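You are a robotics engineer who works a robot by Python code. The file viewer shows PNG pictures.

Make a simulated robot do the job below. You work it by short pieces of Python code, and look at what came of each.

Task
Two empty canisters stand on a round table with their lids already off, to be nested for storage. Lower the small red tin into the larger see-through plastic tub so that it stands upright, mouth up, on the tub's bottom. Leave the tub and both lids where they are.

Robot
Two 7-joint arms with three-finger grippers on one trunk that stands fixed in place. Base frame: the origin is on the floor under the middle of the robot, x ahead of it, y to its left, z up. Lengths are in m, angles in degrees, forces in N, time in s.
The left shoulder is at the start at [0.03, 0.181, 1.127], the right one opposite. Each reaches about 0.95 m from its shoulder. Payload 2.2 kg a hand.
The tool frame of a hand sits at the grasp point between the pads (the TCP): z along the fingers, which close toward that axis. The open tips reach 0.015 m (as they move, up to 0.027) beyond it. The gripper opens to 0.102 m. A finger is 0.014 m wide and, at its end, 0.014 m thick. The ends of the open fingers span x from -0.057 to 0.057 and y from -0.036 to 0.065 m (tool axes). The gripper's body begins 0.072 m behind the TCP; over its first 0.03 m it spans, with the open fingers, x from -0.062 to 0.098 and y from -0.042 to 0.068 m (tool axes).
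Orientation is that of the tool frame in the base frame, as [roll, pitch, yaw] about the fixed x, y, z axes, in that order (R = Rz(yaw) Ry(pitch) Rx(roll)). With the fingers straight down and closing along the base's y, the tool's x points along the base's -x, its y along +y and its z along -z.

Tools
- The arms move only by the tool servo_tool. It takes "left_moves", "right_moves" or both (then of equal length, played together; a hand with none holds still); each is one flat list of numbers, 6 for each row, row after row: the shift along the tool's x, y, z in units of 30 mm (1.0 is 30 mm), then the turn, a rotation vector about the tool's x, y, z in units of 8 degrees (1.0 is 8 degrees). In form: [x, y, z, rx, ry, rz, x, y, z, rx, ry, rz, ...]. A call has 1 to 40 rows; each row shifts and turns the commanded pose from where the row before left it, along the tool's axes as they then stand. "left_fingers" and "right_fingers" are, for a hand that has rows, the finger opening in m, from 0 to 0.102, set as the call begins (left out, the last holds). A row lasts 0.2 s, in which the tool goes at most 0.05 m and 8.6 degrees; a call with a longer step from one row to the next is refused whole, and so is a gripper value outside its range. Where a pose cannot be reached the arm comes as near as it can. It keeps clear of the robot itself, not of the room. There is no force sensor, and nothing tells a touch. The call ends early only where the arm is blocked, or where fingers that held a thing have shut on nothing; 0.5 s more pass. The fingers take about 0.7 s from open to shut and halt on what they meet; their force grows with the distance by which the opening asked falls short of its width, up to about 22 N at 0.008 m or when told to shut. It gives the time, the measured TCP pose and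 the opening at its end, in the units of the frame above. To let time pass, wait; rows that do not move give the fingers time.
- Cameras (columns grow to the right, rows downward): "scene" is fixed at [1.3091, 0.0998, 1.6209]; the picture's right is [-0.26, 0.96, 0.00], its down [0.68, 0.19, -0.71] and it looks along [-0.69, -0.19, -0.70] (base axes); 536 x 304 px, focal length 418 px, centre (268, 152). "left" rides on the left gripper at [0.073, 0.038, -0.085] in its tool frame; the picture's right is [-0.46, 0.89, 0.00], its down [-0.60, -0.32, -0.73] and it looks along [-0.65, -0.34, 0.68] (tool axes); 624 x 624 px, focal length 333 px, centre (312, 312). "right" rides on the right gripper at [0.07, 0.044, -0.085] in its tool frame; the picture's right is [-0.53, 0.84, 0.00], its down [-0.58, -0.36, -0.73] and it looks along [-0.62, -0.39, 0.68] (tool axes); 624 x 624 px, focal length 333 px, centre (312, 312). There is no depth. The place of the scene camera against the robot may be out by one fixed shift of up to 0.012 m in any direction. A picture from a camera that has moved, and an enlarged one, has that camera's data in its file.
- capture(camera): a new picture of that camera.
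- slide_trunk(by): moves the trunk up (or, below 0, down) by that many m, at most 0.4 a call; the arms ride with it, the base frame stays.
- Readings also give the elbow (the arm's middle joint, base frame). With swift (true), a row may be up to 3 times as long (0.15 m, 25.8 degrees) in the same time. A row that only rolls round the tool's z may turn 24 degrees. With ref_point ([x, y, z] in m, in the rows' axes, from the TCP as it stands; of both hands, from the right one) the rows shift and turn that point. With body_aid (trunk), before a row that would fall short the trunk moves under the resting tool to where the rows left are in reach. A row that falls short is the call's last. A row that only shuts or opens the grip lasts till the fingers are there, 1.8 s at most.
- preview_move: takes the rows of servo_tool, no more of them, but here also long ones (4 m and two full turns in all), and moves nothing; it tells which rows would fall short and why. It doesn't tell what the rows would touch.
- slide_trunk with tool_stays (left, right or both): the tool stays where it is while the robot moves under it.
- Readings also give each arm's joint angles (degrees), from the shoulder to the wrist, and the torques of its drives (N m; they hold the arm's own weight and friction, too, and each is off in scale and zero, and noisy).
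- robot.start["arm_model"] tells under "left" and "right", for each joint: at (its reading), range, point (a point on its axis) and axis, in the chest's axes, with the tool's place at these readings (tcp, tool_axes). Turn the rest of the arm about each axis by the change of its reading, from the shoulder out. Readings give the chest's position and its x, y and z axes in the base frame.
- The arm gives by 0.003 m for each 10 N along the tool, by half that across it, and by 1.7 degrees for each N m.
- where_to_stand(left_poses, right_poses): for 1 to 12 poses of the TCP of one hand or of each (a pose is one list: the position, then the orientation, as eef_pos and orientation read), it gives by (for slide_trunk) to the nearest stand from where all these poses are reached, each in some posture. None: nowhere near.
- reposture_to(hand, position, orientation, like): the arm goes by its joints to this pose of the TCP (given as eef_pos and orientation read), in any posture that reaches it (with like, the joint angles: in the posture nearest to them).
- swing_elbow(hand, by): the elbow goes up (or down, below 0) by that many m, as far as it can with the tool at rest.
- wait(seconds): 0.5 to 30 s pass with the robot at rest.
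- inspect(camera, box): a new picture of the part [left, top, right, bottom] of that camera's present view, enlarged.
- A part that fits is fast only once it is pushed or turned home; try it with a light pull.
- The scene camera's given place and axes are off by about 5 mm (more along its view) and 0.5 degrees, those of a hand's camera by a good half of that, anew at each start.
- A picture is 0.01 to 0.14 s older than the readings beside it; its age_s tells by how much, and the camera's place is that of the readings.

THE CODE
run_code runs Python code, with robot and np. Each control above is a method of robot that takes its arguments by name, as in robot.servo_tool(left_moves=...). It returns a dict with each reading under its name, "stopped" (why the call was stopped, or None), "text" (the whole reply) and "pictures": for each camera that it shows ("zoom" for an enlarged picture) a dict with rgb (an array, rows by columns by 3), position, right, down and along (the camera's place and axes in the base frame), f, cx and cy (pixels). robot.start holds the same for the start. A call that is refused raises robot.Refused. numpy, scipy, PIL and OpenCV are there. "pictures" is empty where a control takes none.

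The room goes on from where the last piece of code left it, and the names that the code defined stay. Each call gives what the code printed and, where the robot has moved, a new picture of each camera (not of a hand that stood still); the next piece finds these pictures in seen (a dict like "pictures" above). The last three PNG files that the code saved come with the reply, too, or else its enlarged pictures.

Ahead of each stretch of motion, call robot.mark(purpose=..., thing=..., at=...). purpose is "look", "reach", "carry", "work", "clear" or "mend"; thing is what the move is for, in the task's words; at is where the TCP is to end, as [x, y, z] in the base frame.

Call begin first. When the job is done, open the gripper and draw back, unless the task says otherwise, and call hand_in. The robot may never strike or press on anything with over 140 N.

Request:
begin()

```text
The code runs in /workdir/runs/start0.
time_s: 0.0
left_eef_pos: [0.631, 0.0946, 1.0483]
left_orientation: [179.9, -0.1, 179.9]
left_gripper_width: 0.0999
left_joint angles: [-12.5, 48.0, -7.9, 78.1, -21.3, 67.6, 21.6]
left_joint torques: [-6.43, -21.75, -15.0, -6.56, 0.22, 0.43, 0.06]
left_elbow: [0.3132, 0.2039, 1.3781]
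right_eef_pos: [0.4401, -0.352, 0.9384]
right_orientation: [180.0, -0.2, 179.9]
right_gripper_width: 0.0996
right_joint angles: [19.8, 13.6, 15.9, 107.8, -30.3, 39.7, 3.2]
right_joint torques: [-5.58, -12.52, -8.19, -5.0, -0.03, 0.03, 0.23]
right_elbow: [0.1884, -0.3476, 1.4161]
trunk travel left (down, up): [-0.212, 0.328]
chest position: [0.0036, -0.0008, 1.1262]
chest axes: [[1.0, -0.0004, -0.0033], [0.0004, 1.0, 0.0009], [0.0033, -0.0009, 1.0]]
at 0 s; pictures: scene, right, left
```

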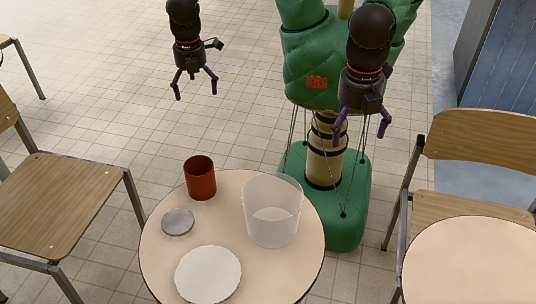

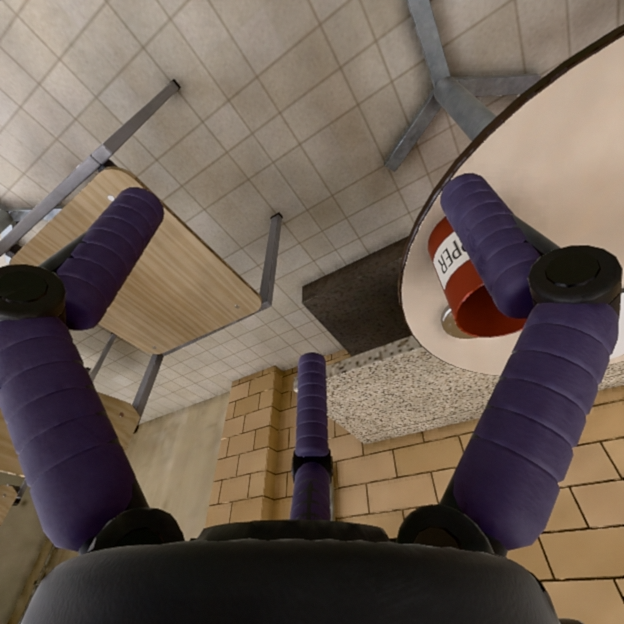

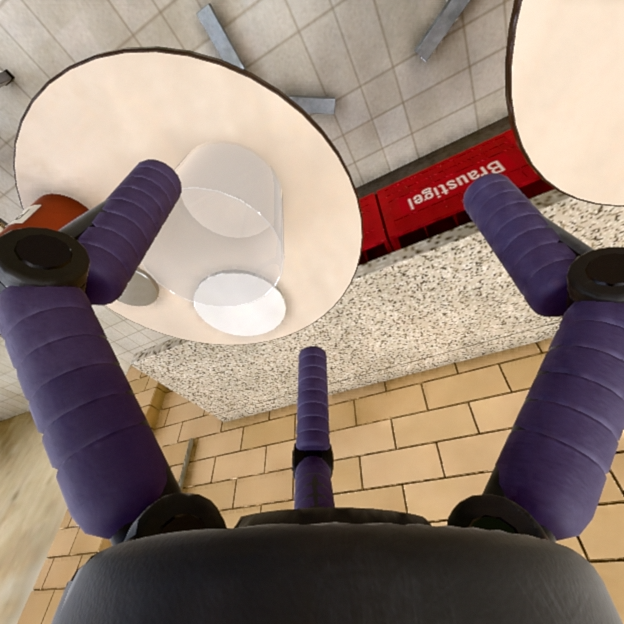

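```python
from PIL import Image
import json
print(robot.start.keys())
print(robot.start['text'])
for k,v in robot.start['pictures'].items():
    print(k,{a:(b if a!='rgb' else b.shape) for a,b in v.items()})
print(robot.start['arm_model'])
z1=robot.inspect(camera='scene',box=[130,140,330,304])
z2=robot.inspect(camera='scene',box=[165,145,240,210])
z3=robot.inspect(camera='scene',box=[225,160,320,255])
for z in (z1,z2,z3):
    print({a:(b if a!='rgb' else b.shape) for a,b in z['pictures']['zoom'].items()})
```

```text
dict_keys(['stopped', 'text', 'time_s', 'left_eef_pos', 'left_orientation', 'left_gripper_width', 'left_joint angles', 'left_joint torques', 'left_elbow', 'right_eef_pos', 'right_orientation', 'right_gripper_width', 'right_joint angles', 'right_joint torques', 'right_elbow', 'trunk travel left (down, up)', 'chest position', 'chest axes', 'pictures', 'arm_model'])
time_s: 0.0
left_eef_pos: [0.631, 0.0946, 1.0483]
left_orientation: [179.9, -0.1, 179.9]
left_gripper_width: 0.0999
left_joint angles: [-12.5, 48.0, -7.9, 78.1, -21.3, 67.6, 21.6]
left_joint torques: [-6.43, -21.75, -15.0, -6.56, 0.22, 0.43, 0.06]
left_elbow: [0.3132, 0.2039, 1.3781]
right_eef_pos: [0.4401, -0.352, 0.9384]
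right_orientation: [180.0, -0.2, 179.9]
right_gripper_width: 0.0996
right_joint angles: [19.8, 13.6, 15.9, 107.8, -30.3, 39.7, 3.2]
right_joint torques: [-5.58, -12.52, -8.19, -5.0, -0.03, 0.03, 0.23]
right_elbow: [0.1884, -0.3476, 1.4161]
trunk travel left (down, up): [-0.212, 0.328]
chest position: [0.0036, -0.0008, 1.1262]
chest axes: [[1.0, -0.0004, -0.0033], [0.0004, 1.0, 0.0009], [0.0033, -0.0009, 1.0]]
scene {'position': array([1.3091, 0.0998, 1.6209]), 'right': array([-0.2636,  0.9646,  0.    ]), 'down': array([ 0.679 ,  0.1855, -0.7103]), 'along': array([-0.6852, -0.1872, -0.7039]), 'f': 417.6, 'cx': 268.0, 'cy': 152.0, 'age_s': 0.12, 'rgb': (304, 536, 3)}
right {'position': array([ 0.3698, -0.3089,  1.0239]), 'right': array([0.5352, 0.8447, 0.0016]), 'down': array([ 0.5763, -0.3664,  0.7305]), 'along': array([ 0.6175, -0.3901, -0.6829]), 'f': 333.1, 'cx': 312.0, 'cy': 312.0, 'age_s': 0.047, 'rgb': (624, 624, 3)}
left {'position': array([0.5583, 0.1325, 1.133 ]), 'right': array([ 4.653e-01,  8.851e-01, -1.000e-04]), 'down': array([ 0.6057, -0.3182,  0.7294]), 'along': array([ 0.6455, -0.3394, -0.6842]), 'f': 333.1, 'cx': 312.0, 'cy': 312.0, 'age_s': 0.053, 'rgb': (624, 624, 3)}
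{'left': {'at': [-12.51, 48.0, -7.85, 78.09, -21.26, 67.61, 21.64], 'range': [[-129.0, 129.0], [-84.0, 118.0], [-26.0, 95.0], [2.0, 147.0], [-164.0, 164.0], [-115.0, 115.0], [-172.0, 172.0]], 'point': [[0.0268, 0.1247, -0.156], [0.0262, 0.1823, 0.0013], [0.1616, 0.197, 0.1297], [0.3074, 0.2074, 0.2527], [0.4201, 0.1774, 0.244], [0.6226, 0.0971, 0.1557], [0.6229, 0.097, 0.0857]], 'axis': [[-0.0031, 0.3438, 0.9391], [0.2177, 0.9168, -0.3349], [0.2177, 0.9168, -0.3349], [0.2177, 0.9168, -0.3349], [-0.8614, 0.3418, 0.3758], [0.3693, 0.9293, 0.0012], [-0.0056, 0.0009, 1.0]], 'slides': [False, False, False, False, False, False, False], 'tcp': [0.6238, 0.0969, -0.0728], 'tool_axes': [[-1.0, 0.0005, -0.0056], [0.0005, 1.0, -0.0009], [0.0056, -0.0009, -1.0]]}, 'right': {'at': [19.77, 13.56, 15.88, 107.8, -30.27, 39.65, 3.23], 'range': [[-129.0, 129.0], [-84.0, 118.0], [-26.0, 95.0], [2.0, 147.0], [-164.0, 164.0], [-115.0, 115.0], [-172.0, 172.0]], 'point': [[0.0268, -0.1229, -0.1558], [0.0262, -0.1802, 0.0016], [0.067, -0.2564, 0.1677], [0.1843, -0.3456, 0.2892], [0.2814, -0.3594, 0.2256], [0.4322, -0.3511, 0.0455], [0.4326, -0.3511, -0.0245]], 'axis': [[0.0031, 0.3421, -0.9397], [0.3372, 0.8843, 0.323], [0.3372, 0.8843, 0.323], [0.3372, 0.8843, 0.323], [0.6416, 0.0352, -0.7663], [-0.056, 0.9984, -0.001], [0.0057, -0.0006, -1.0]], 'slides': [False, False, False, False, False, False, False], 'tcp': [0.4335, -0.3512, -0.183], 'tool_axes': [[-1.0, 0.0003, -0.0057], [0.0003, 1.0, -0.0007], [0.0057, -0.0006, -1.0]]}}
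{'position': array([1.3091, 0.0998, 1.6209]), 'right': array([-0.2636,  0.9646,  0.    ]), 'down': array([ 0.679 ,  0.1855, -0.7103]), 'along': array([-0.6852, -0.1872, -0.7039]), 'f': 774.1, 'cx': 338.4, 'cy': 22.2, 'age_s': 0.12, 'rgb': (304, 536, 3)}
{'position': array([1.3091, 0.0998, 1.6209]), 'right': array([-0.2636,  0.9646,  0.    ]), 'down': array([ 0.679 ,  0.1855, -0.7103]), 'along': array([-0.6852, -0.1872, -0.7039]), 'f': 1953.2, 'cx': 574.3, 'cy': 32.7, 'age_s': 0.12, 'rgb': (304, 536, 3)}
{'position': array([1.3091, 0.0998, 1.6209]), 'right': array([-0.2636,  0.9646,  0.    ]), 'down': array([ 0.679 ,  0.1855, -0.7103]), 'along': array([-0.6852, -0.1872, -0.7039]), 'f': 1336.4, 'cx': 253.6, 'cy': -25.6, 'age_s': 0.12, 'rgb': (304, 536, 3)}
at 0 s; pictures: 002_zoom.png, 003_zoom.png, 004_zoom.png
```

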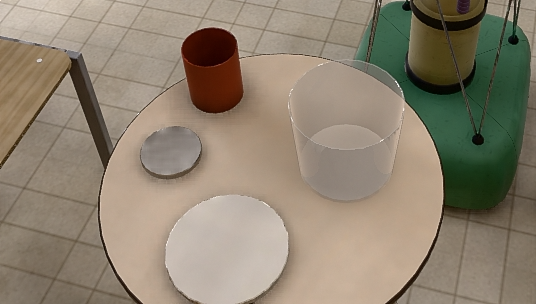

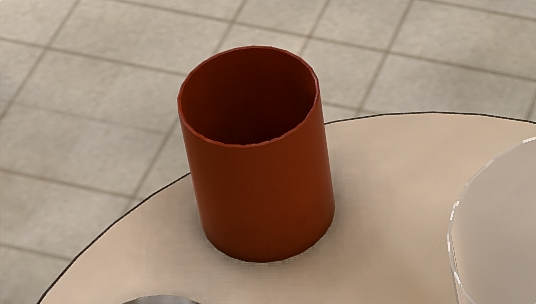

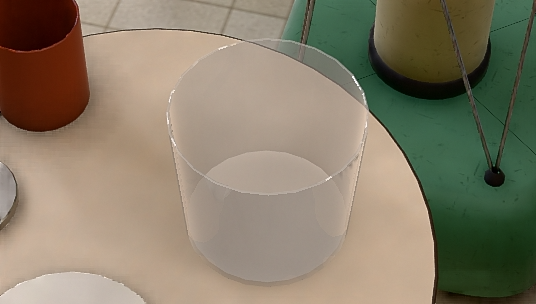

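```python
z4=robot.inspect(camera='left',box=[120,120,340,340])
z5=robot.inspect(camera='right',box=[400,190,560,350])
z6=robot.inspect(camera='left',box=[0,30,380,410])
for z in (z4,z5,z6):
    print({a:(b if a!='rgb' else b.shape) for a,b in z['pictures']['zoom'].items()})
```

```text
{'position': array([0.5583, 0.1325, 1.133 ]), 'right': array([ 4.653e-01,  8.851e-01, -1.000e-04]), 'down': array([ 0.6057, -0.3182,  0.7294]), 'along': array([ 0.6455, -0.3394, -0.6842]), 'f': 944.7, 'cx': 544.6, 'cy': 544.6, 'age_s': 0.053, 'rgb': (624, 624, 3)}
{'position': array([ 0.3698, -0.3089,  1.0239]), 'right': array([0.5352, 0.8447, 0.0016]), 'down': array([ 0.5763, -0.3664,  0.7305]), 'along': array([ 0.6175, -0.3901, -0.6829]), 'f': 1299.0, 'cx': -343.2, 'cy': 475.8, 'age_s': 0.047, 'rgb': (624, 624, 3)}
{'position': array([0.5583, 0.1325, 1.133 ]), 'right': array([ 4.653e-01,  8.851e-01, -1.000e-04]), 'down': array([ 0.6057, -0.3182,  0.7294]), 'along': array([ 0.6455, -0.3394, -0.6842]), 'f': 546.9, 'cx': 512.3, 'cy': 463.1, 'age_s': 0.053, 'rgb': (624, 624, 3)}
at 0 s; pictures: 005_zoom.png, 006_zoom.png, 007_zoom.png
```

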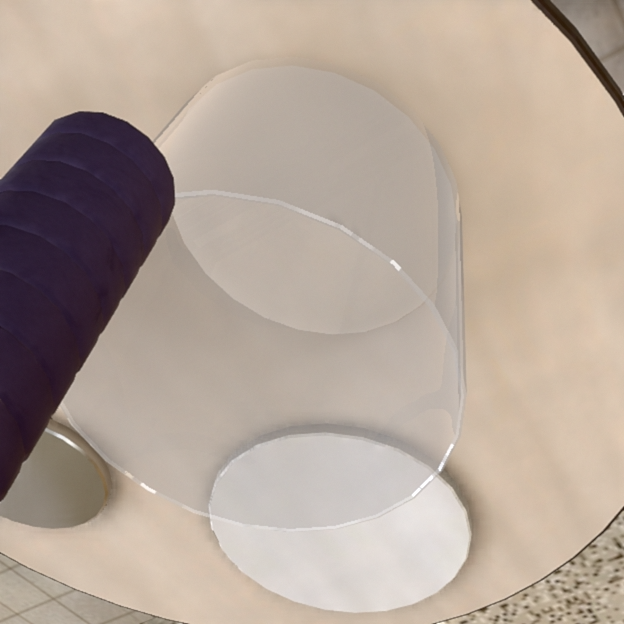

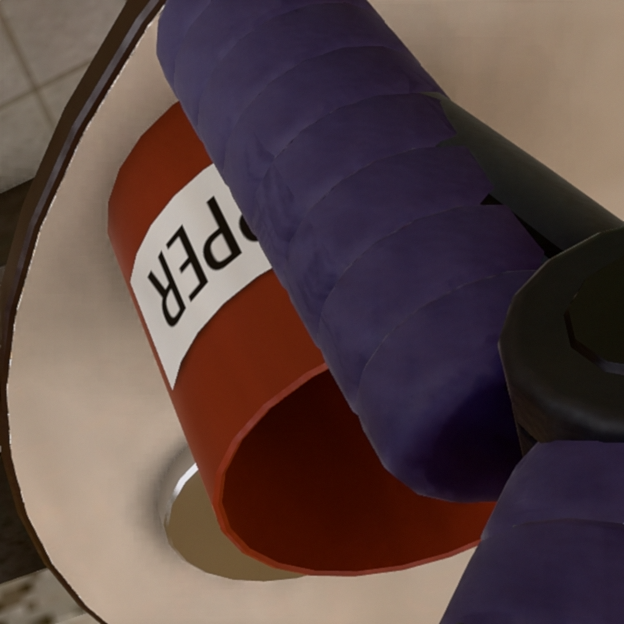

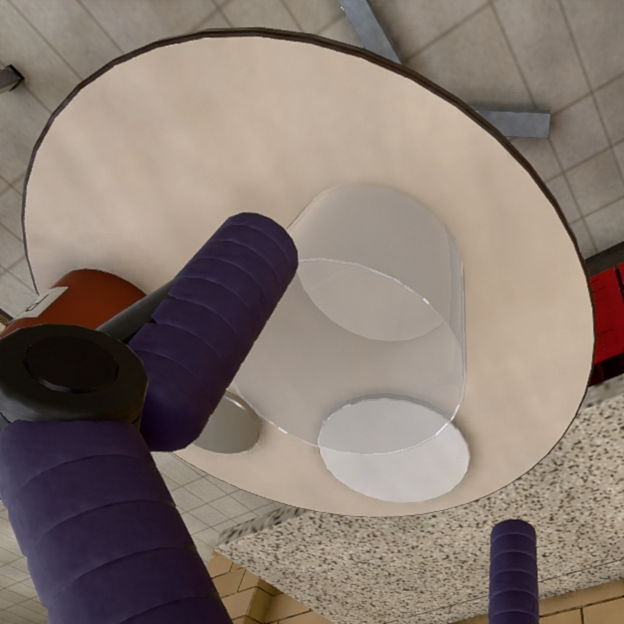

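```python
from scipy.optimize import least_squares
from scipy.spatial.transform import Rotation as Rot
import cv2
Z={i:z['pictures']['zoom'] for i,z in enumerate((z1,z2,z3,z4,z5,z6),1)}
def ray(c,uv):
    uv=np.atleast_2d(np.array(uv,float))
    d=c['along'][None]+((uv[:,0]-c['cx'])/c['f'])[:,None]*c['right'][None]+((uv[:,1]-c['cy'])/c['f'])[:,None]*c['down'][None]
    return d
def onz(c,uv,z,off=np.zeros(3)):
    d=ray(c,uv);p=c['position']+off
    t=(z-p[2])/d[:,2]
    return p+t[:,None]*d
def proj(c,P,off=np.zeros(3)):
    P=np.atleast_2d(P)-c['position']-off
    return np.stack([c['cx']+c['f']*(P@c['right'])/(P@c['along']),c['cy']+c['f']*(P@c['down'])/(P@c['along'])],1)
def circfit(P):
    A=np.c_[2*P[:,:2],np.ones(len(P))];b=(P[:,:2]**2).sum(1)
    s=np.linalg.lstsq(A,b,rcond=None)[0]
    r=np.sqrt(s[2]+s[0]**2+s[1]**2)
    return np.round([s[0],s[1],r,np.std(np.linalg.norm(P[:,:2]-s[:2],axis=1))],4)
obs={
'tinrim':[(2,[(178,100),(190,72),(215,54),(250,45),(285,50),(310,66),(319,88),(311,115),(285,136),(245,147),(208,141),(187,125)]),
          (5,[(325,364),(275,396),(235,440),(216,490),(225,535),(262,562),(330,576),(400,570),(470,550)])],
'tinbot':[(2,[(206,238),(225,255),(260,263),(295,256),(322,239),(334,215)]),
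          (5,[(178,102),(145,133),(118,172),(108,205)]),
          (6,[(62,277),(85,269),(115,275),(140,290)])],
'tubrim':[(3,[(167,110),(175,85),(200,60),(235,42),(275,39),(315,50),(350,72),(368,105),(362,148),(330,178),(295,191),(255,194),(215,184),(183,158),(170,135)]),
          (4,[(180,196),(215,193),(275,202),(340,227),(396,265),(440,318),(462,375),(450,448),(420,491),(360,522),(290,529),(215,517),(148,489),(95,450)])],
'tubbot':[(3,[(190,235),(210,265),(245,281),(280,282),(315,270),(340,245)]),
          (4,[(212,80),(255,62),(310,66)])],
'tubfloor':[(3,[(205,177),(230,158),(268,150),(305,157),(330,175)]),
          (4,[(180,235),(215,285),(270,321),(335,334),(395,322),(430,295)])],
'table':[(1,[(100,200),(110,155),(140,114),(180,83),(250,56),(290,54),(420,120),(440,165),(441,215),(425,262),(395,298),(105,255),(130,298)]),
         (6,[(25,210),(38,148),(82,87),(160,46),(240,36),(330,48),(400,72),(480,127),(545,195),(585,275),(593,340),(578,410),(520,478),(440,510),(370,516),(290,507),(220,481)]),
         (5,[(160,12),(100,105),(45,215),(14,320),(7,400),(20,490),(55,565),(100,620)])]
}
for name,l in obs.items():
    print(name)
    for z in np.arange(0.68,0.92,0.02):
        print('  ',round(z,2),[circfit(onz(Z[i],uv,z)) for i,uv in l])
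```

```text
6.713e-01, -2.755e-01,  4.630e-02,  1.000e-04]), array([ 6.305e-01, -3.288e-01,  4.510e-02,  2.000e-04])]
   0.7 [array([ 6.115e-01, -2.856e-01,  4.130e-02,  3.000e-04]), array([ 6.537e-01, -2.774e-01,  4.360e-02,  1.000e-04]), array([ 6.274e-01, -3.084e-01,  4.310e-02,  2.000e-04])]
   0.72 [array([ 6.266e-01, -2.772e-01,  4.040e-02,  3.000e-04]), array([ 6.362e-01, -2.794e-01,  4.100e-02,  1.000e-04]), array([ 6.242e-01, -2.880e-01,  4.110e-02,  2.000e-04])]
   0.74 [array([ 6.418e-01, -2.689e-01,  3.950e-02,  3.000e-04]), array([ 6.187e-01, -2.813e-01,  3.830e-02,  1.000e-04]), array([ 6.210e-01, -2.677e-01,  3.910e-02,  1.000e-04])]
   0.76 [array([ 6.569e-01, -2.605e-01,  3.860e-02,  3.000e-04]), array([ 6.011e-01, -2.833e-01,  3.560e-02,  1.000e-04]), array([ 6.178e-01, -2.473e-01,  3.710e-02,  1.000e-04])]
   0.78 [array([ 6.721e-01, -2.521e-01,  3.770e-02,  3.000e-04]), array([ 5.836e-01, -2.852e-01,  3.290e-02,  1.000e-04]), array([ 6.146e-01, -2.270e-01,  3.520e-02,  1.000e-04])]
   0.8 [array([ 6.872e-01, -2.438e-01,  3.680e-02,  3.000e-04]), array([ 5.661e-01, -2.871e-01,  3.020e-02,  1.000e-04]), array([ 6.114e-01, -2.066e-01,  3.320e-02,  1.000e-04])]
   0.82 [array([ 7.024e-01, -2.354e-01,  3.590e-02,  3.000e-04]), array([ 5.485e-01, -2.891e-01,  2.750e-02,  1.000e-04]), array([ 6.082e-01, -1.862e-01,  3.120e-02,  1.000e-04])]
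   0.84 [array([ 7.175e-01, -2.270e-01,  3.500e-02,  2.000e-04]), array([ 5.31e-01, -2.91e-01,  2.48e-02,  1.00e-04]), array([ 6.050e-01, -1.659e-01,  2.920e-02,  1.000e-04])]
   0.86 [array([ 7.327e-01, -2.186e-01,  3.410e-02,  2.000e-04]), array([ 0.5135, -0.293 ,  0.0221,  0.    ]), array([ 6.018e-01, -1.455e-01,  2.720e-02,  1.000e-04])]
   0.88 [array([ 7.478e-01, -2.103e-01,  3.320e-02,  2.000e-04]), array([ 0.4959, -0.2949,  0.0194,  0.    ]), array([ 5.986e-01, -1.251e-01,  2.520e-02,  1.000e-04])]
   0.9 [array([ 7.630e-01, -2.019e-01,  3.230e-02,  2.000e-04]), array([ 0.4784, -0.2969,  0.0167,  0.    ]), array([ 5.955e-01, -1.048e-01,  2.320e-02,  1.000e-04])]
tubrim
   0.68 [array([ 0.5615, -0.0912,  0.0908,  0.0009]), array([ 0.7854, -0.1802,  0.122 ,  0.0009])]
   0.7 [array([ 0.5774, -0.0871,  0.0889,  0.0009]), array([ 0.7754, -0.1664,  0.1166,  0.0009])]
   0.72 [array([ 0.5933, -0.0831,  0.087 ,  0.0009]), array([ 0.7654, -0.1526,  0.1113,  0.0008])]
   0.74 [array([ 0.6092, -0.079 ,  0.0851,  0.0009]), array([ 0.7553, -0.1388,  0.1059,  0.0008])]
   0.76 [array([ 0.6251, -0.075 ,  0.0831,  0.0009]), array([ 7.453e-01, -1.250e-01,  1.005e-01,  7.000e-04])]
   0.78 [array([ 0.641 , -0.0709,  0.0812,  0.0008]), array([ 7.353e-01, -1.112e-01,  9.510e-02,  7.000e-04])]
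   0.8 [array([ 0.6569, -0.0668,  0.0793,  0.0008]), array([ 7.253e-01, -9.740e-02,  8.970e-02,  7.000e-04])]
   0.82 [array([ 0.6728, -0.0628,  0.0773,  0.0008]), array([ 7.152e-01, -8.360e-02,  8.430e-02,  6.000e-04])]
   0.84 [array([ 0.6887, -0.0587,  0.0754,  0.0008]), array([ 7.052e-01, -6.980e-02,  7.890e-02,  6.000e-04])]
   0.86 [array([ 0.7046, -0.0547,  0.0735,  0.0008]), array([ 6.952e-01, -5.600e-02,  7.350e-02,  5.000e-04])]
   0.88 [array([ 7.204e-01, -5.060e-02,  7.150e-02,  7.000e-04]), array([ 6.851e-01, -4.210e-02,  6.820e-02,  5.000e-04])]
   0.9 [array([ 7.363e-01, -4.650e-02,  6.960e-02,  7.000e-04]), array([ 6.751e-01, -2.830e-02,  6.280e-02,  5.000e-04])]
tubbot
   0.68 [array([ 6.681e-01, -6.400e-02,  6.810e-02,  5.000e-04]), array([ 0.6953, -0.0785,  0.0573,  0.    ])]
   0.7 [array([ 6.818e-01, -6.050e-02,  6.660e-02,  5.000e-04]), array([ 0.6892, -0.0692,  0.0547,  0.    ])]
   0.72 [array([ 6.954e-01, -5.700e-02,  6.520e-02,  5.000e-04]), array([ 0.6832, -0.0599,  0.0522,  0.    ])]
   0.74 [array([ 7.09e-01, -5.35e-02,  6.37e-02,  4.00e-04]), array([ 0.6771, -0.0506,  0.0497,  0.    ])]
   0.76 [array([ 7.226e-01, -5.010e-02,  6.230e-02,  4.000e-04]), array([ 0.6711, -0.0412,  0.0471,  0.    ])]
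   0.78 [array([ 7.363e-01, -4.660e-02,  6.080e-02,  4.000e-04]), array([ 0.665 , -0.0319,  0.0446,  0.    ])]
   0.8 [array([ 7.499e-01, -4.310e-02,  5.940e-02,  4.000e-04]), array([ 0.659 , -0.0226,  0.0421,  0.    ])]
   0.82 [array([ 7.635e-01, -3.960e-02,  5.790e-02,  4.000e-04]), array([ 0.6529, -0.0133,  0.0396,  0.    ])]
   0.84 [array([ 7.771e-01, -3.610e-02,  5.650e-02,  4.000e-04]), array([ 0.6469, -0.004 ,  0.037 ,  0.    ])]
   0.86 [array([ 7.908e-01, -3.270e-02,  5.500e-02,  4.000e-04]), array([0.6408, 0.0053, 0.0345, 0.    ])]
   0.88 [array([ 8.044e-01, -2.920e-02,  5.360e-02,  4.000e-04]), array([0.6348, 0.0147, 0.032 , 0.    ])]
   0.9 [array([ 8.18e-01, -2.57e-02,  5.22e-02,  4.00e-04]), array([0.6287, 0.024 , 0.0294, 0.    ])]
tubfloor
   0.68 [array([ 6.656e-01, -6.260e-02,  6.590e-02,  2.000e-04]), array([ 7.128e-01, -8.220e-02,  7.240e-02,  3.000e-04])]
   0.7 [array([ 6.793e-01, -5.920e-02,  6.450e-02,  2.000e-04]), array([ 7.06e-01, -7.28e-02,  6.92e-02,  3.00e-04])]
   0.72 [array([ 6.93e-01, -5.57e-02,  6.31e-02,  2.00e-04]), array([ 6.992e-01, -6.330e-02,  6.600e-02,  3.000e-04])]
   0.74 [array([ 7.066e-01, -5.220e-02,  6.170e-02,  2.000e-04]), array([ 6.923e-01, -5.380e-02,  6.280e-02,  3.000e-04])]
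   0.76 [array([ 7.203e-01, -4.880e-02,  6.030e-02,  2.000e-04]), array([ 6.855e-01, -4.430e-02,  5.960e-02,  3.000e-04])]
   0.78 [array([ 7.34e-01, -4.53e-02,  5.89e-02,  2.00e-04]), array([ 6.787e-01, -3.480e-02,  5.640e-02,  3.000e-04])]
   0.8 [array([ 7.477e-01, -4.190e-02,  5.750e-02,  2.000e-04]), array([ 6.719e-01, -2.540e-02,  5.320e-02,  2.000e-04])]
   0.82 [array([ 7.613e-01, -3.840e-02,  5.610e-02,  2.000e-04]), array([ 6.651e-01, -1.590e-02,  5.000e-02,  2.000e-04])]
   0.84 [array([ 7.75e-01, -3.50e-02,  5.47e-02,  2.00e-04]), array([ 6.582e-01, -6.400e-03,  4.680e-02,  2.000e-04])]
   0.86 [array([ 7.887e-01, -3.150e-02,  5.330e-02,  2.000e-04]), array([6.514e-01, 3.100e-03, 4.360e-02, 2.000e-04])]
   0.88 [array([ 8.024e-01, -2.810e-02,  5.190e-02,  2.000e-04]), array([6.446e-01, 1.260e-02, 4.040e-02, 2.000e-04])]
   0.9 [array([ 8.161e-01, -2.460e-02,  5.050e-02,  2.000e-04]), array([6.378e-01, 2.200e-02, 3.720e-02, 2.000e-04])]
table
   0.68 [array([ 0.7268, -0.1573,  0.2441,  0.0015]), array([ 0.7666, -0.1813,  0.2606,  0.0014]), array([ 8.144e-01, -1.217e-01,  2.728e-01,  4.000e-04])]
   0.7 [array([ 0.7392, -0.1518,  0.2389,  0.0014]), array([ 0.7574, -0.1674,  0.2491,  0.0014]), array([ 7.885e-01, -1.325e-01,  2.570e-01,  3.000e-04])]
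   0.72 [array([ 0.7516, -0.1463,  0.2337,  0.0014]), array([ 0.7482, -0.1536,  0.2376,  0.0013]), array([ 7.627e-01, -1.434e-01,  2.411e-01,  3.000e-04])]
   0.74 [array([ 0.764 , -0.1409,  0.2285,  0.0014]), array([ 0.739 , -0.1397,  0.2261,  0.0012]), array([ 7.368e-01, -1.543e-01,  2.252e-01,  3.000e-04])]
   0.76 [array([ 0.7764, -0.1354,  0.2233,  0.0013]), array([ 0.7298, -0.1259,  0.2146,  0.0012]), array([ 7.110e-01, -1.652e-01,  2.094e-01,  3.000e-04])]
   0.78 [array([ 0.7887, -0.1299,  0.2182,  0.0013]), array([ 0.7206, -0.112 ,  0.2031,  0.0011]), array([ 6.851e-01, -1.761e-01,  1.935e-01,  3.000e-04])]
   0.8 [array([ 0.8011, -0.1245,  0.213 ,  0.0013]), array([ 0.7114, -0.0981,  0.1916,  0.0011]), array([ 6.593e-01, -1.870e-01,  1.776e-01,  2.000e-04])]
   0.82 [array([ 0.8135, -0.119 ,  0.2078,  0.0012]), array([ 0.7022, -0.0843,  0.1801,  0.001 ]), array([ 6.334e-01, -1.979e-01,  1.618e-01,  2.000e-04])]
   0.84 [array([ 0.8259, -0.1135,  0.2026,  0.0012]), array([ 0.693 , -0.0704,  0.1686,  0.0009]), array([ 6.075e-01, -2.088e-01,  1.459e-01,  2.000e-04])]
   0.86 [array([ 0.8382, -0.1081,  0.1974,  0.0012]), array([ 0.6838, -0.0566,  0.1571,  0.0009]), array([ 5.817e-01, -2.197e-01,  1.300e-01,  2.000e-04])]
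   0.88 [array([ 0.8506, -0.1026,  0.1922,  0.0011]), array([ 0.6746, -0.0427,  0.1456,  0.0008]), array([ 5.558e-01, -2.306e-01,  1.142e-01,  2.000e-04])]
   0.9 [array([ 0.863 , -0.0971,  0.187 ,  0.0011]), array([ 0.6654, -0.0289,  0.134 ,  0.0007]), array([ 5.300e-01, -2.414e-01,  9.830e-02,  1.000e-04])]
at 0 s; pictures: none, as the robot has not moved
```

```python
np.set_printoptions(suppress=True,precision=4,linewidth=160)
camof={1:'s',2:'s',3:'s',4:'l',6:'l',5:'r'}
def adj(c,dp,dr):
    R=Rot.from_rotvec(dr).as_matrix()
    c=dict(c);c['position']=c['position']+dp
    for k in('right','down','along'):c[k]=R@c[k]
    return c
def unpack(x):
    zt,tx,ty,tr,th,ux,uy,ur,urb,uh,cx,cy,cr=x[:13]
    circ={'tinrim':(tx,ty,zt+th,tr),'tinbot':(tx,ty,zt,tr),'tubrim':(ux,uy,zt+uh,ur),'tubbot':(ux,uy,zt,urb),'tubfloor':(ux,uy,zt+0.003,urb-0.002),'table':(cx,cy,zt,cr)}
    cams={'s':x[13:19],'l':x[19:25],'r':x[25:31]}
    return circ,cams
def res(x):
    circ,cams=unpack(x);r=[]
    for n,l in obs.items():
        a,b,z,rr=circ[n]
        for i,uv in l:
            k=cams[camof[i]]
            P=onz(adj(Z[i],k[:3],k[3:]),uv,z)
            r+=list((np.hypot(P[:,0]-a,P[:,1]-b)-rr)/(0.002 if n=='table' else 0.0008))
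    r+=list(cams['s'][:3]/0.008)+list(cams['s'][3:]/np.radians(0.4))
    for k in 'lr': r+=list(cams[k][:3]/0.002)+list(cams[k][3:]/np.radians(0.25))
    return np.array(r)
x0=np.r_[0.73,0.63,-0.28,0.04,0.1,0.7,-0.055,0.074,0.065,0.13,0.75,-0.15,0.23,np.zeros(18)]
s=least_squares(res,x0)
sd=np.sqrt(np.diag(np.linalg.inv(s.jac.T@s.jac)))
for n,v,e in zip('zt,tx,ty,tr,th,ux,uy,ur,urb,uh,cx,cy,cr'.split(','),s.x,sd):print(n,round(v,4),round(e,4))
print(s.x[13:].reshape(3,6),np.std(s.fun))
```

```text
zt 0.7318 0.0028
tx 0.6269 0.002
ty -0.2788 0.002
tr 0.0399 0.0003
th 0.1001 0.0009
ux 0.6986 0.002
uy -0.0591 0.0016
ur 0.0746 0.0004
urb 0.0652 0.0004
uh 0.1272 0.0009
cx 0.75 0.0024
cy -0.1489 0.0018
cr 0.233 0.0013
[[ 0.0079 -0.0016  0.0017 -0.0073  0.0076 -0.0074]
 [-0.0008 -0.0012 -0.0006 -0.0025 -0.0094  0.0041]
 [ 0.0003  0.0013  0.0005 -0.0007 -0.0003 -0.0005]] 0.7366389519874462
at 0 s; pictures: none, as the robot has not moved
```

```python
g1=robot.inspect(camera='scene',box=[150,20,250,110])
g2=robot.inspect(camera='scene',box=[310,55,410,150])
state=dict(robot.start)
def Rof(o): return Rot.from_euler('xyz',o,degrees=True)
RD=Rof([180,0,180])
def rows_for(p0,R0,pts,Rs):
    out=[];p=np.array(p0,float);R=R0
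    for q,Q in zip(pts,Rs):
        out+=list(R.inv().apply(q-p)/0.03)+list(np.degrees((R.inv()*Q).as_rotvec())/8)
        p=np.array(q);R=Q
    return [float(v) for v in out]
def ease(n):
    t=np.arange(1,n+1)/n
    return 3*t**2-2*t**3
def along_path(poly,n):
    poly=np.array(poly,float);L=np.r_[0,np.cumsum(np.linalg.norm(np.diff(poly,axis=0),axis=1))]
    s=ease(n)*L[-1]
    return np.stack([np.interp(s,L,poly[:,k]) for k in range(3)],1)
def bez(ctrl,m=200):
    from math import comb
    ctrl=np.array(ctrl,float);k=len(ctrl)-1;t=np.linspace(0,1,m)[:,None]
    return sum(comb(k,i)*t**i*(1-t)**(k-i)*ctrl[i] for i in range(k+1))
def plan(poly,n,Rend=RD):
    p0=np.array(state['right_eef_pos']);R0=Rof(state['right_orientation'])
    pts=along_path(poly,n);rv=(R0.inv()*Rend).as_rotvec()
    return rows_for(p0,R0,pts,[R0*Rot.from_rotvec(rv*e) for e in ease(n)])
p0=np.array(state['right_eef_pos']);R0=Rof(state['right_orientation'])
way=[[0.627,-0.279,0.885],[0.627,-0.279,0.826],[0.627,-0.279,0.98],[0.66,-0.17,0.985],[0.6986,-0.059,0.985],[0.6986,-0.059,0.9],[0.6986,-0.059,0.829]]
print(robot.preview_move(right_moves=rows_for(p0,R0,np.array(way),[RD]*len(way)))['text'])
```

```text
every row is in reach
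at 0 s; pictures: scene, 008_zoom.png, 009_zoom.png
```

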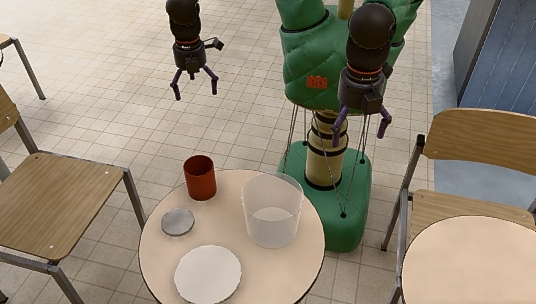

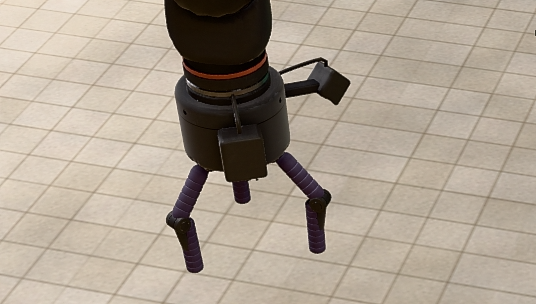

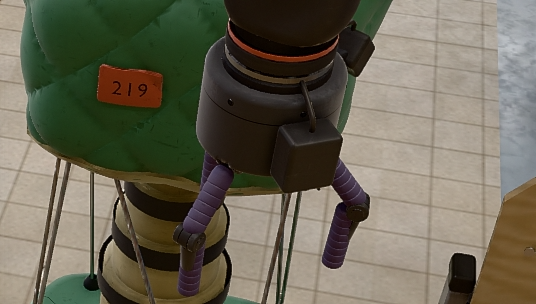

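```python
robot.mark(purpose='reach',thing='small red tin',at=[0.627,-0.279,0.826])
p0=np.array(state['right_eef_pos'])
state=robot.servo_tool(right_moves=plan(bez([p0,[0.56,-0.305,0.935],[0.627,-0.279,0.925],[0.627,-0.279,0.872]]),9),right_fingers=0.102)
print(state['text'])
```

```text
time_s: 3.0
left_eef_pos: [0.631, 0.095, 1.048]
left_orientation: [179.9, -0.1, 179.9]
left_gripper_width: 0.0999
left_joint angles: [-12.6, 47.9, -7.8, 78.2, -21.3, 67.6, 21.7]
left_joint torques: [-6.99, -21.47, -15.05, -6.22, 0.29, 0.4, -0.01]
left_elbow: [0.3132, 0.2039, 1.3781]
right_eef_pos: [0.6267, -0.2801, 0.8736]
right_orientation: [180.0, -0.2, 179.9]
right_gripper_width: 0.0996
right_joint angles: [9.5, 45.2, 11.0, 73.3, -26.1, 50.1, 7.3]
right_joint torques: [-9.29, -17.7, -10.17, -5.3, -0.1, -0.15, 0.22]
right_elbow: [0.3339, -0.2982, 1.3035]
right joints allow a turn about the tool's z of: [160.0, -180.0]
trunk travel left (down, up): [-0.212, 0.328]
chest position: [0.0055, -0.0012, 1.1268]
chest axes: [[1.0, 0.0, -0.004], [0.0, 1.0, 0.0006], [0.004, -0.0006, 1.0]]
at 3 s; pictures: scene, right
```

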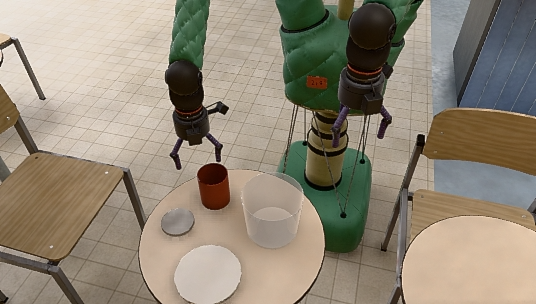

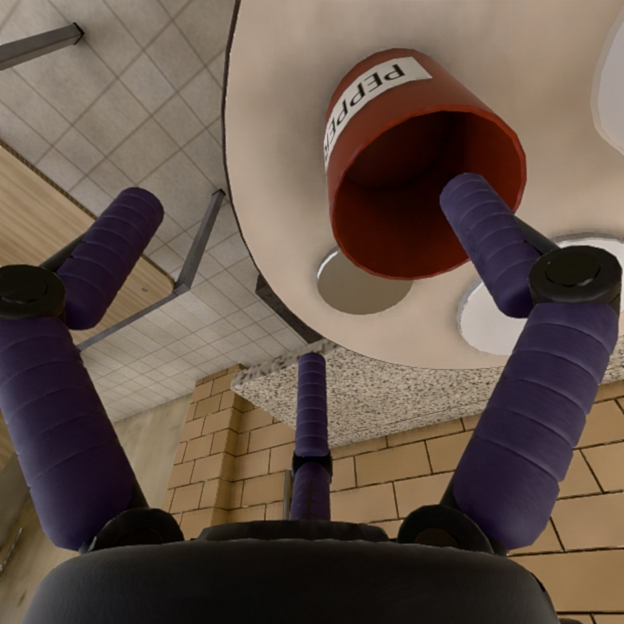

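```python
Z[7]=seen['right']
a=robot.inspect(camera='scene',box=[175,150,250,215]);Z[8]=a['pictures']['zoom']
b=robot.inspect(camera='right',box=[300,35,550,285]);Z[9]=b['pictures']['zoom']
c=robot.inspect(camera='scene',box=[130,140,330,304]);Z[10]=c['pictures']['zoom']
for i in (7,8,9):print({a:(b if a!='rgb' else b.shape) for a,b in Z[i].items()})
```

```text
{'position': array([ 0.5563, -0.236 ,  0.9599]), 'right': array([0.5361, 0.8442, 0.0011]), 'down': array([ 0.577 , -0.3674,  0.7294]), 'along': array([ 0.6161, -0.3903, -0.6841]), 'f': 333.1, 'cx': 312.0, 'cy': 312.0, 'age_s': 0.036, 'rgb': (624, 624, 3)}
{'position': array([1.3091, 0.0998, 1.6209]), 'right': array([-0.2636,  0.9646,  0.    ]), 'down': array([ 0.679 ,  0.1855, -0.7103]), 'along': array([-0.6852, -0.1872, -0.7039]), 'f': 1953.2, 'cx': 527.6, 'cy': 9.4, 'age_s': 0.076, 'rgb': (304, 536, 3)}
{'position': array([ 0.5563, -0.236 ,  0.9599]), 'right': array([0.5361, 0.8442, 0.0011]), 'down': array([ 0.577 , -0.3674,  0.7294]), 'along': array([ 0.6161, -0.3903, -0.6841]), 'f': 831.4, 'cx': 30.0, 'cy': 691.4, 'age_s': 0.036, 'rgb': (624, 624, 3)}
at 3 s; pictures: 014_zoom.png, 015_zoom.png, 016_zoom.png
```

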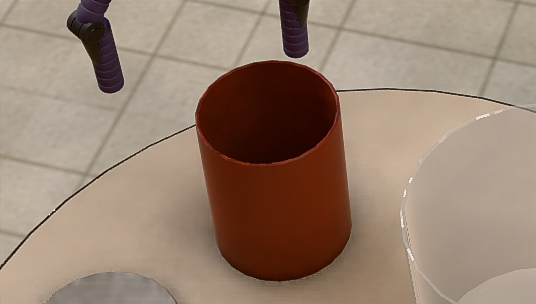

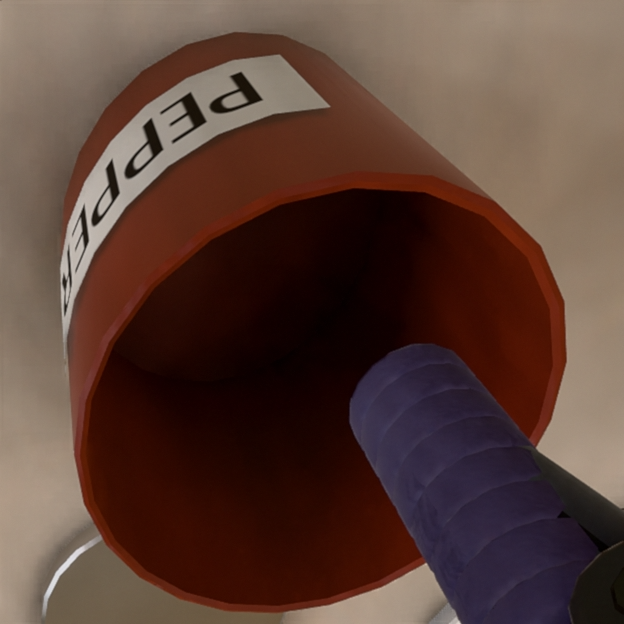

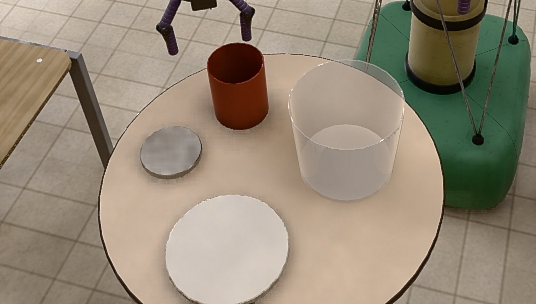

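```python
obs['tinrim2']=[(8,[(195,118),(205,91),(232,69),(270,60),(305,65),(330,82),(339,104),(331,132),(305,154),(264,165),(227,159),(204,141)]),
 (9,[(74,455),(82,395),(110,330),(160,268),(215,224),(285,188),(357,171),(430,176),(493,201),(541,246),(565,303),(566,365),(548,425),(410,571),(350,598),(280,611),(215,608),(150,583),(105,545),(82,502)])]
obs['tinbot2']=[(8,[(222,255),(243,273),(278,281),(313,274),(340,255),(351,232)]),
 (9,[(80,155),(105,108),(142,71),(187,44),(236,32),(283,35),(322,52)])]
obs['table'].append((7,[(240,5),(229,60),(225,130),(232,200),(252,255),(290,308),(340,345),(400,364),(460,369)]))
camof.update({7:'r',8:'s',9:'r',10:'s'})
_un=unpack
def unpack(x):
    circ,cams=_un(x)
    circ['tinrim2']=(x[31],x[32],x[0]+x[4],x[3]);circ['tinbot2']=(x[31],x[32],x[0],x[3])
    return circ,cams
s=least_squares(res,np.r_[s.x[:31],0.65,-0.24])
sd=np.sqrt(np.diag(np.linalg.inv(s.jac.T@s.jac)))
for n,v,e in zip('zt,tx,ty,tr,th,ux,uy,ur,urb,uh,cx,cy,cr'.split(','),s.x,sd):print(n,round(v,4),round(e,4))
print(s.x[13:31].reshape(3,6),np.std(s.fun),s.x[31:],sd[31:])
for z in (0.825,0.83,0.835,0.84):print(z,circfit(onz(Z[9],obs['tinrim2'][1][1],z)))
```

```text
zt 0.7339 0.002
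tx 0.6258 0.0017
ty -0.2784 0.0018
tr 0.0395 0.0002
th 0.0998 0.0006
ux 0.6966 0.0016
uy -0.0601 0.0015
ur 0.0741 0.0003
urb 0.0648 0.0003
uh 0.1264 0.0007
cx 0.7475 0.0018
cy -0.1492 0.0017
cr 0.2313 0.001
[[ 0.0022 -0.0033 -0.0017 -0.0072  0.0078 -0.0068]
 [-0.0016 -0.0034 -0.0011 -0.0031 -0.0081  0.0051]
 [ 0.0014  0.0036  0.0012 -0.0046  0.0007 -0.0028]] 0.6864890387898386 [ 0.6447 -0.2324] [0.0016 0.0017]
0.825 [ 0.6484 -0.2352  0.0418  0.0002]
0.83 [ 0.645  -0.2353  0.0402  0.0002]
0.835 [ 0.6416 -0.2353  0.0387  0.0002]
0.84 [ 0.6382 -0.2353  0.0371  0.0002]
at 3 s; pictures: none, as the robot has not moved
```

```python
robot.mark(purpose='reach',thing='small red tin',at=[0.644,-0.234,0.825])
p0=np.array(state['right_eef_pos'])
state=robot.servo_tool(right_moves=plan(bez([p0,[0.642,-0.239,0.874],[0.644,-0.234,0.861]]),4))
print(state['text'])
```

```text
time_s: 4.5
left_eef_pos: [0.6298, 0.0958, 1.0477]
left_orientation: [179.9, -0.1, -180.0]
left_gripper_width: 0.0999
left_joint angles: [-12.6, 47.9, -7.8, 78.3, -21.3, 67.6, 21.7]
left_joint torques: [-7.56, -22.1, -14.99, -5.85, 0.34, 0.36, 0.07]
left_elbow: [0.3116, 0.2101, 1.3793]
right_eef_pos: [0.6436, -0.2313, 0.8618]
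right_orientation: [179.8, 0.3, 180.0]
right_gripper_width: 0.0996
right_joint angles: [5.5, 49.0, 11.4, 70.1, -26.1, 50.0, 11.4]
right_joint torques: [-9.28, -17.59, -9.96, -5.61, 0.11, -0.01, 0.17]
right_elbow: [0.3498, -0.272, 1.2881]
right joints allow a turn about the tool's z of: [160.0, -180.0]
trunk travel left (down, up): [-0.212, 0.328]
chest position: [0.0056, -0.0011, 1.1268]
chest axes: [[1.0, 0.0, -0.0041], [0.0, 1.0, 0.0005], [0.0041, -0.0005, 1.0]]
at 4 s; pictures: scene, right
```

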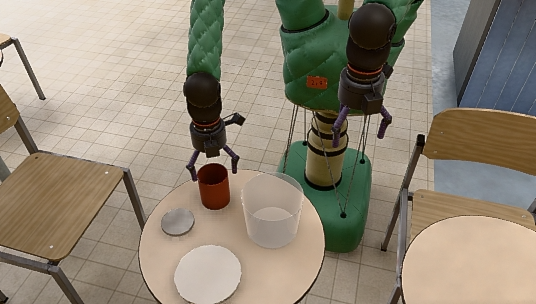

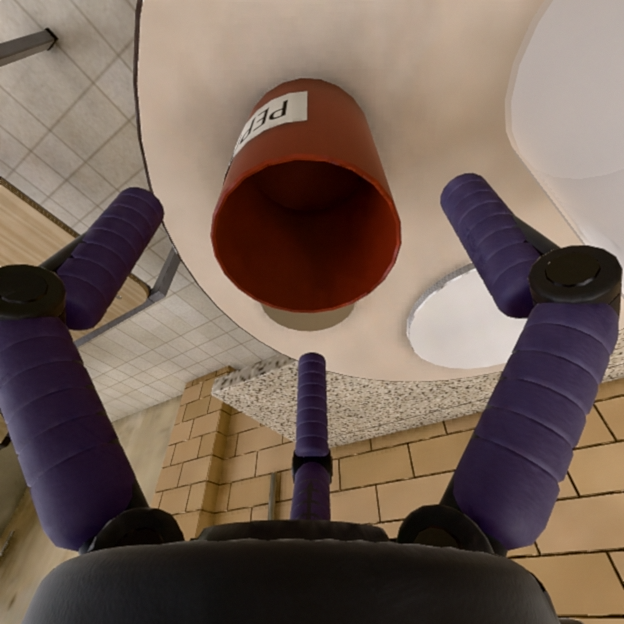

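```python
Z[11]=seen['right']
uv=[(211,235),(219,200),(245,172),(280,157),(320,155),(355,166),(385,192),(401,230),(392,268),(362,297),(310,313),(262,303),(226,274)]
for z in (0.828,0.831,0.834,0.837):print(z,circfit(onz(Z[11],uv,z)))
obs['tinrim2'].append((11,uv));camof[11]='r'
obs['tinbot2'].append((11,[(256,104),(275,87),(303,78),(330,83),(352,97)]))
obs['tubbot'].append((11,[(548,5),(525,40),(510,80),(505,115),(510,143)]))
s=least_squares(res,s.x)
for n,v in zip('zt,tx,ty,tr,th,ux,uy,ur,urb,uh,cx,cy,cr'.split(','),s.x):print(n,round(v,4))
print(s.x[13:31].reshape(3,6),np.std(s.fun),s.x[31:])
```

```text
0.828 [ 0.6466 -0.2369  0.0405  0.0002]
0.831 [ 0.6447 -0.2356  0.0395  0.0002]
0.834 [ 0.6429 -0.2344  0.0385  0.0002]
0.837 [ 0.641  -0.2332  0.0375  0.0002]
zt 0.7335
tx 0.6252
ty -0.2788
tr 0.0395
th 0.0996
ux 0.6973
uy -0.0604
ur 0.0742
urb 0.0648
uh 0.1265
cx 0.7475
cy -0.1498
cr 0.2315
[[ 0.0041 -0.0051 -0.002  -0.0082  0.0082 -0.0106]
 [-0.0005 -0.0031 -0.0009 -0.0027 -0.008   0.0017]
 [ 0.0003  0.0034  0.001  -0.0064  0.0002 -0.0023]] 0.7151459757694377 [ 0.6441 -0.2329]
at 4 s; pictures: none, as the robot has not moved
```

```python
p0=np.array(state['right_eef_pos'])
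state=robot.servo_tool(right_moves=plan([p0,[0.644,-0.2338,0.824]],4))
print(state['right_eef_pos'],state['right_orientation'],state['stopped'])
if state['stopped'] is None:
    state=robot.servo_tool(right_moves=[0]*6,right_fingers=0.070)
print(state['text'])
```

```text
[0.6442, -0.2363, 0.825] [-179.9, 0.3, -180.0] None
time_s: 6.4
left_eef_pos: [0.6299, 0.0958, 1.0477]
left_orientation: [179.9, -0.1, -180.0]
left_gripper_width: 0.0999
left_joint angles: [-12.6, 47.9, -7.8, 78.2, -21.3, 67.6, 21.7]
left_joint torques: [-6.48, -21.83, -14.75, -5.87, 0.32, 0.2, 0.08]
left_elbow: [0.3116, 0.2094, 1.3757]
right_eef_pos: [0.6453, -0.2361, 0.8245]
right_orientation: [-179.9, 0.3, -180.0]
right_gripper_width: 0.075
right_joint angles: [6.9, 52.6, 12.1, 67.9, -27.5, 47.8, 11.7]
right_joint torques: [-9.45, -17.59, -9.89, -5.11, 0.01, 0.14, 0.28]
right_elbow: [0.364, -0.2751, 1.263]
right joints allow a turn about the tool's z of: [160.0, -180.0]
trunk travel left (down, up): [-0.212, 0.328]
chest position: [0.0056, -0.0011, 1.1268]
chest axes: [[1.0, 0.0, -0.0041], [0.0, 1.0, 0.0005], [0.0041, -0.0005, 1.0]]
at 6 s; pictures: scene, right
```

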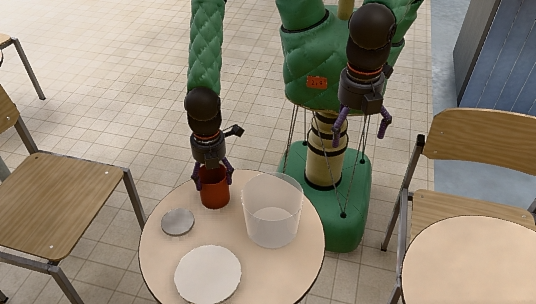

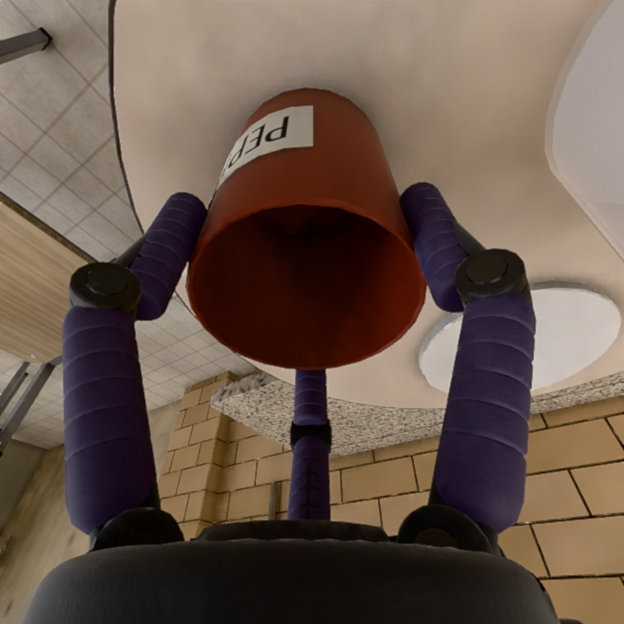

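```python
grasp=dict(state);Z[12]=seen['right']
p0=np.array(state['right_eef_pos']);U=np.array([0.6973,-0.0605])
poly=bez([p0,[p0[0],p0[1],0.96],[p0[0],p0[1],1.0],[0.675,-0.135,0.995],[U[0],U[1],0.975]])
d=np.linalg.norm(poly[:,:2]-U,axis=1)
clr=(poly[d<0.074+0.04+0.015,2]-0.092-0.860).min();print('clearance over rim',clr)
rows=plan(poly,13)
pv=robot.preview_move(right_moves=rows);print(pv['text'])
if clr>0.015 and 'every row is in reach' in pv['text']:
    robot.mark(purpose='carry',thing='small red tin',at=[U[0],U[1],0.827])
    state=robot.servo_tool(right_moves=rows)
    print(state['text'])
```

```text
clearance over rim 0.02300000000000002
every row is in reach
time_s: 9.5
left_eef_pos: [0.6303, 0.0958, 1.0469]
left_orientation: [180.0, -0.1, 179.9]
left_gripper_width: 0.0999
left_joint angles: [-12.6, 47.8, -7.8, 78.4, -21.3, 67.5, 21.7]
left_joint torques: [-6.83, -20.93, -14.87, -6.81, 0.39, 0.43, 0.04]
left_elbow: [0.312, 0.2079, 1.3799]
right_eef_pos: [0.6956, -0.0604, 0.9754]
right_orientation: [-179.9, -0.2, -180.0]
right_gripper_width: 0.075
right_joint angles: [-12.1, 59.9, 3.8, 50.8, -20.9, 71.1, 19.9]
right_joint torques: [-11.86, -20.18, -13.14, -7.91, 0.11, -0.14, 0.19]
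right_elbow: [0.3697, -0.1592, 1.2867]
right joints allow a turn about the tool's z of: [150.0, -190.0]
trunk travel left (down, up): [-0.212, 0.328]
chest position: [0.0054, 0.0001, 1.1261]
chest axes: [[1.0, 0.0, -0.0046], [0.0, 1.0, -0.0002], [0.0046, 0.0002, 1.0]]
at 9 s; pictures: scene, right
```

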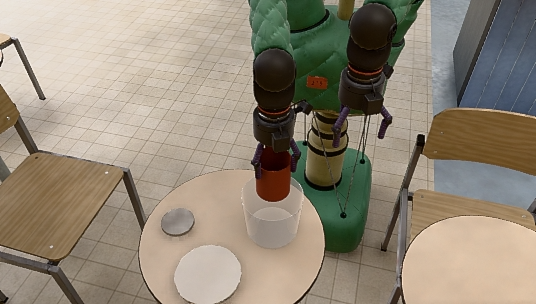

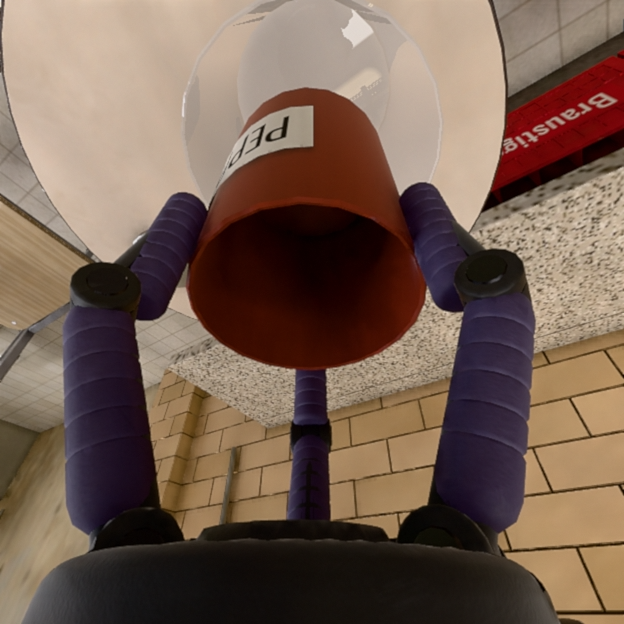

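```python
Z[13]=seen['right']
uv=[(198,180),(186,150),(182,112),(190,78),(213,42),(250,11),(372,7),(410,40),(432,80),(441,125),(436,165)]
for z in (0.855,0.86,0.865):print(z,circfit(onz(Z[13],uv,z)))
a=robot.inspect(camera='scene',box=[225,160,320,255]);Z[14]=a['pictures']['zoom']
b=robot.inspect(camera='right',box=[165,0,460,295]);Z[15]=b['pictures']['zoom']
c=robot.inspect(camera='left',box=[120,120,340,340]);Z[16]=c['pictures']['zoom']
```

```text
0.855 [ 0.6995 -0.0619  0.0748  0.0009]
0.86 [ 0.6977 -0.0608  0.073   0.0008]
0.865 [ 0.696  -0.0596  0.0712  0.0008]
at 9 s; pictures: 025_zoom.png, 026_zoom.png, 027_zoom.png
```

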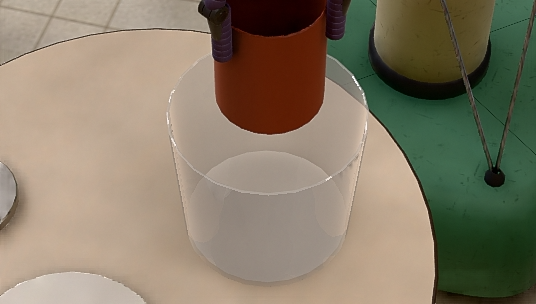

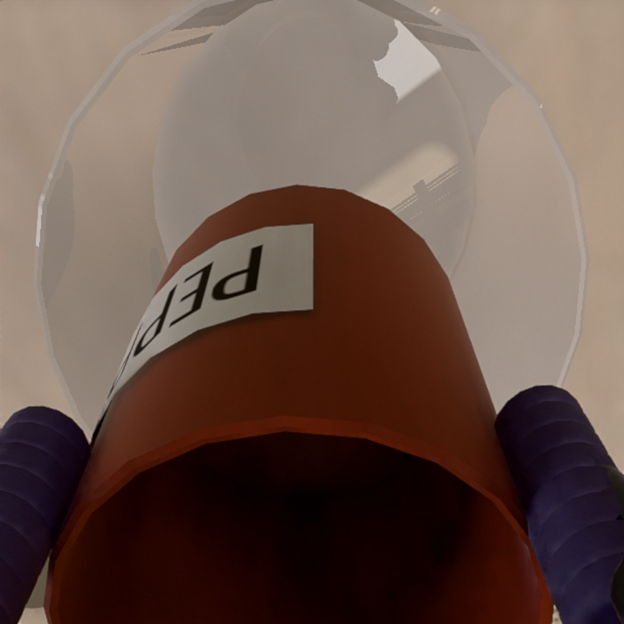

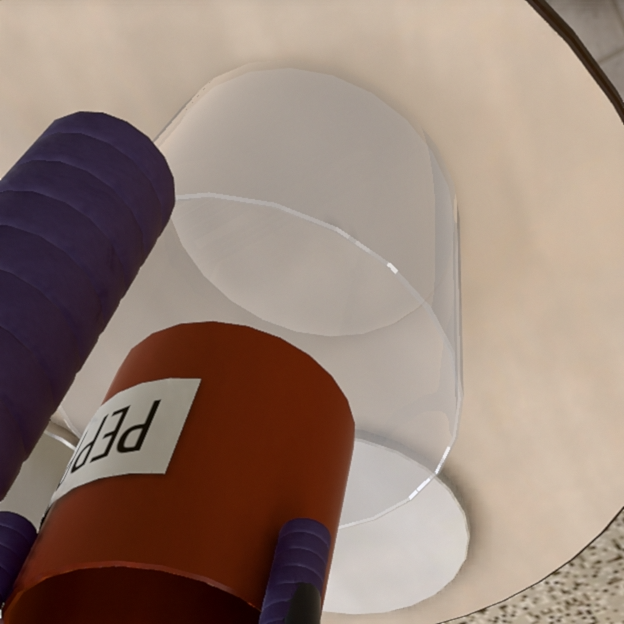

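```python
robot.mark(purpose='carry',thing='small red tin',at=[0.6973,-0.0605,0.826])
p0=np.array(state['right_eef_pos'])
state=robot.servo_tool(right_moves=plan([p0,[0.6973,-0.0605,0.9],[0.6973,-0.0605,0.826]],11))
print(state['text'])
a=robot.inspect(camera='scene',box=[225,160,320,255]);Z[17]=a['pictures']['zoom']
c=robot.inspect(camera='left',box=[120,120,340,340]);Z[18]=c['pictures']['zoom']
```

```text
time_s: 11.9
left_eef_pos: [0.63, 0.0959, 1.0472]
left_orientation: [180.0, -0.1, -180.0]
left_gripper_width: 0.0999
left_joint angles: [-12.6, 47.8, -7.8, 78.4, -21.3, 67.5, 21.7]
left_joint torques: [-7.31, -20.77, -15.2, -7.13, 0.3, 0.31, 0.01]
left_elbow: [0.312, 0.2079, 1.3799]
right_eef_pos: [0.6981, -0.0585, 0.829]
right_orientation: [-179.9, 0.1, -180.0]
right_gripper_width: 0.075
right_joint angles: [-8.0, 70.0, 8.0, 47.4, -23.4, 59.3, 20.8]
right_joint torques: [-9.61, -18.45, -10.74, -5.84, -0.26, 0.07, 0.27]
right_elbow: [0.3935, -0.1587, 1.2059]
right joints allow a turn about the tool's z of: [150.0, -190.0]
trunk travel left (down, up): [-0.212, 0.328]
chest position: [0.0049, 0.0002, 1.1262]
chest axes: [[1.0, 0.0, -0.0042], [0.0, 1.0, -0.0003], [0.0042, 0.0003, 1.0]]
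at 12 s; pictures: scene, right, 029_zoom.png, 030_zoom.png
```

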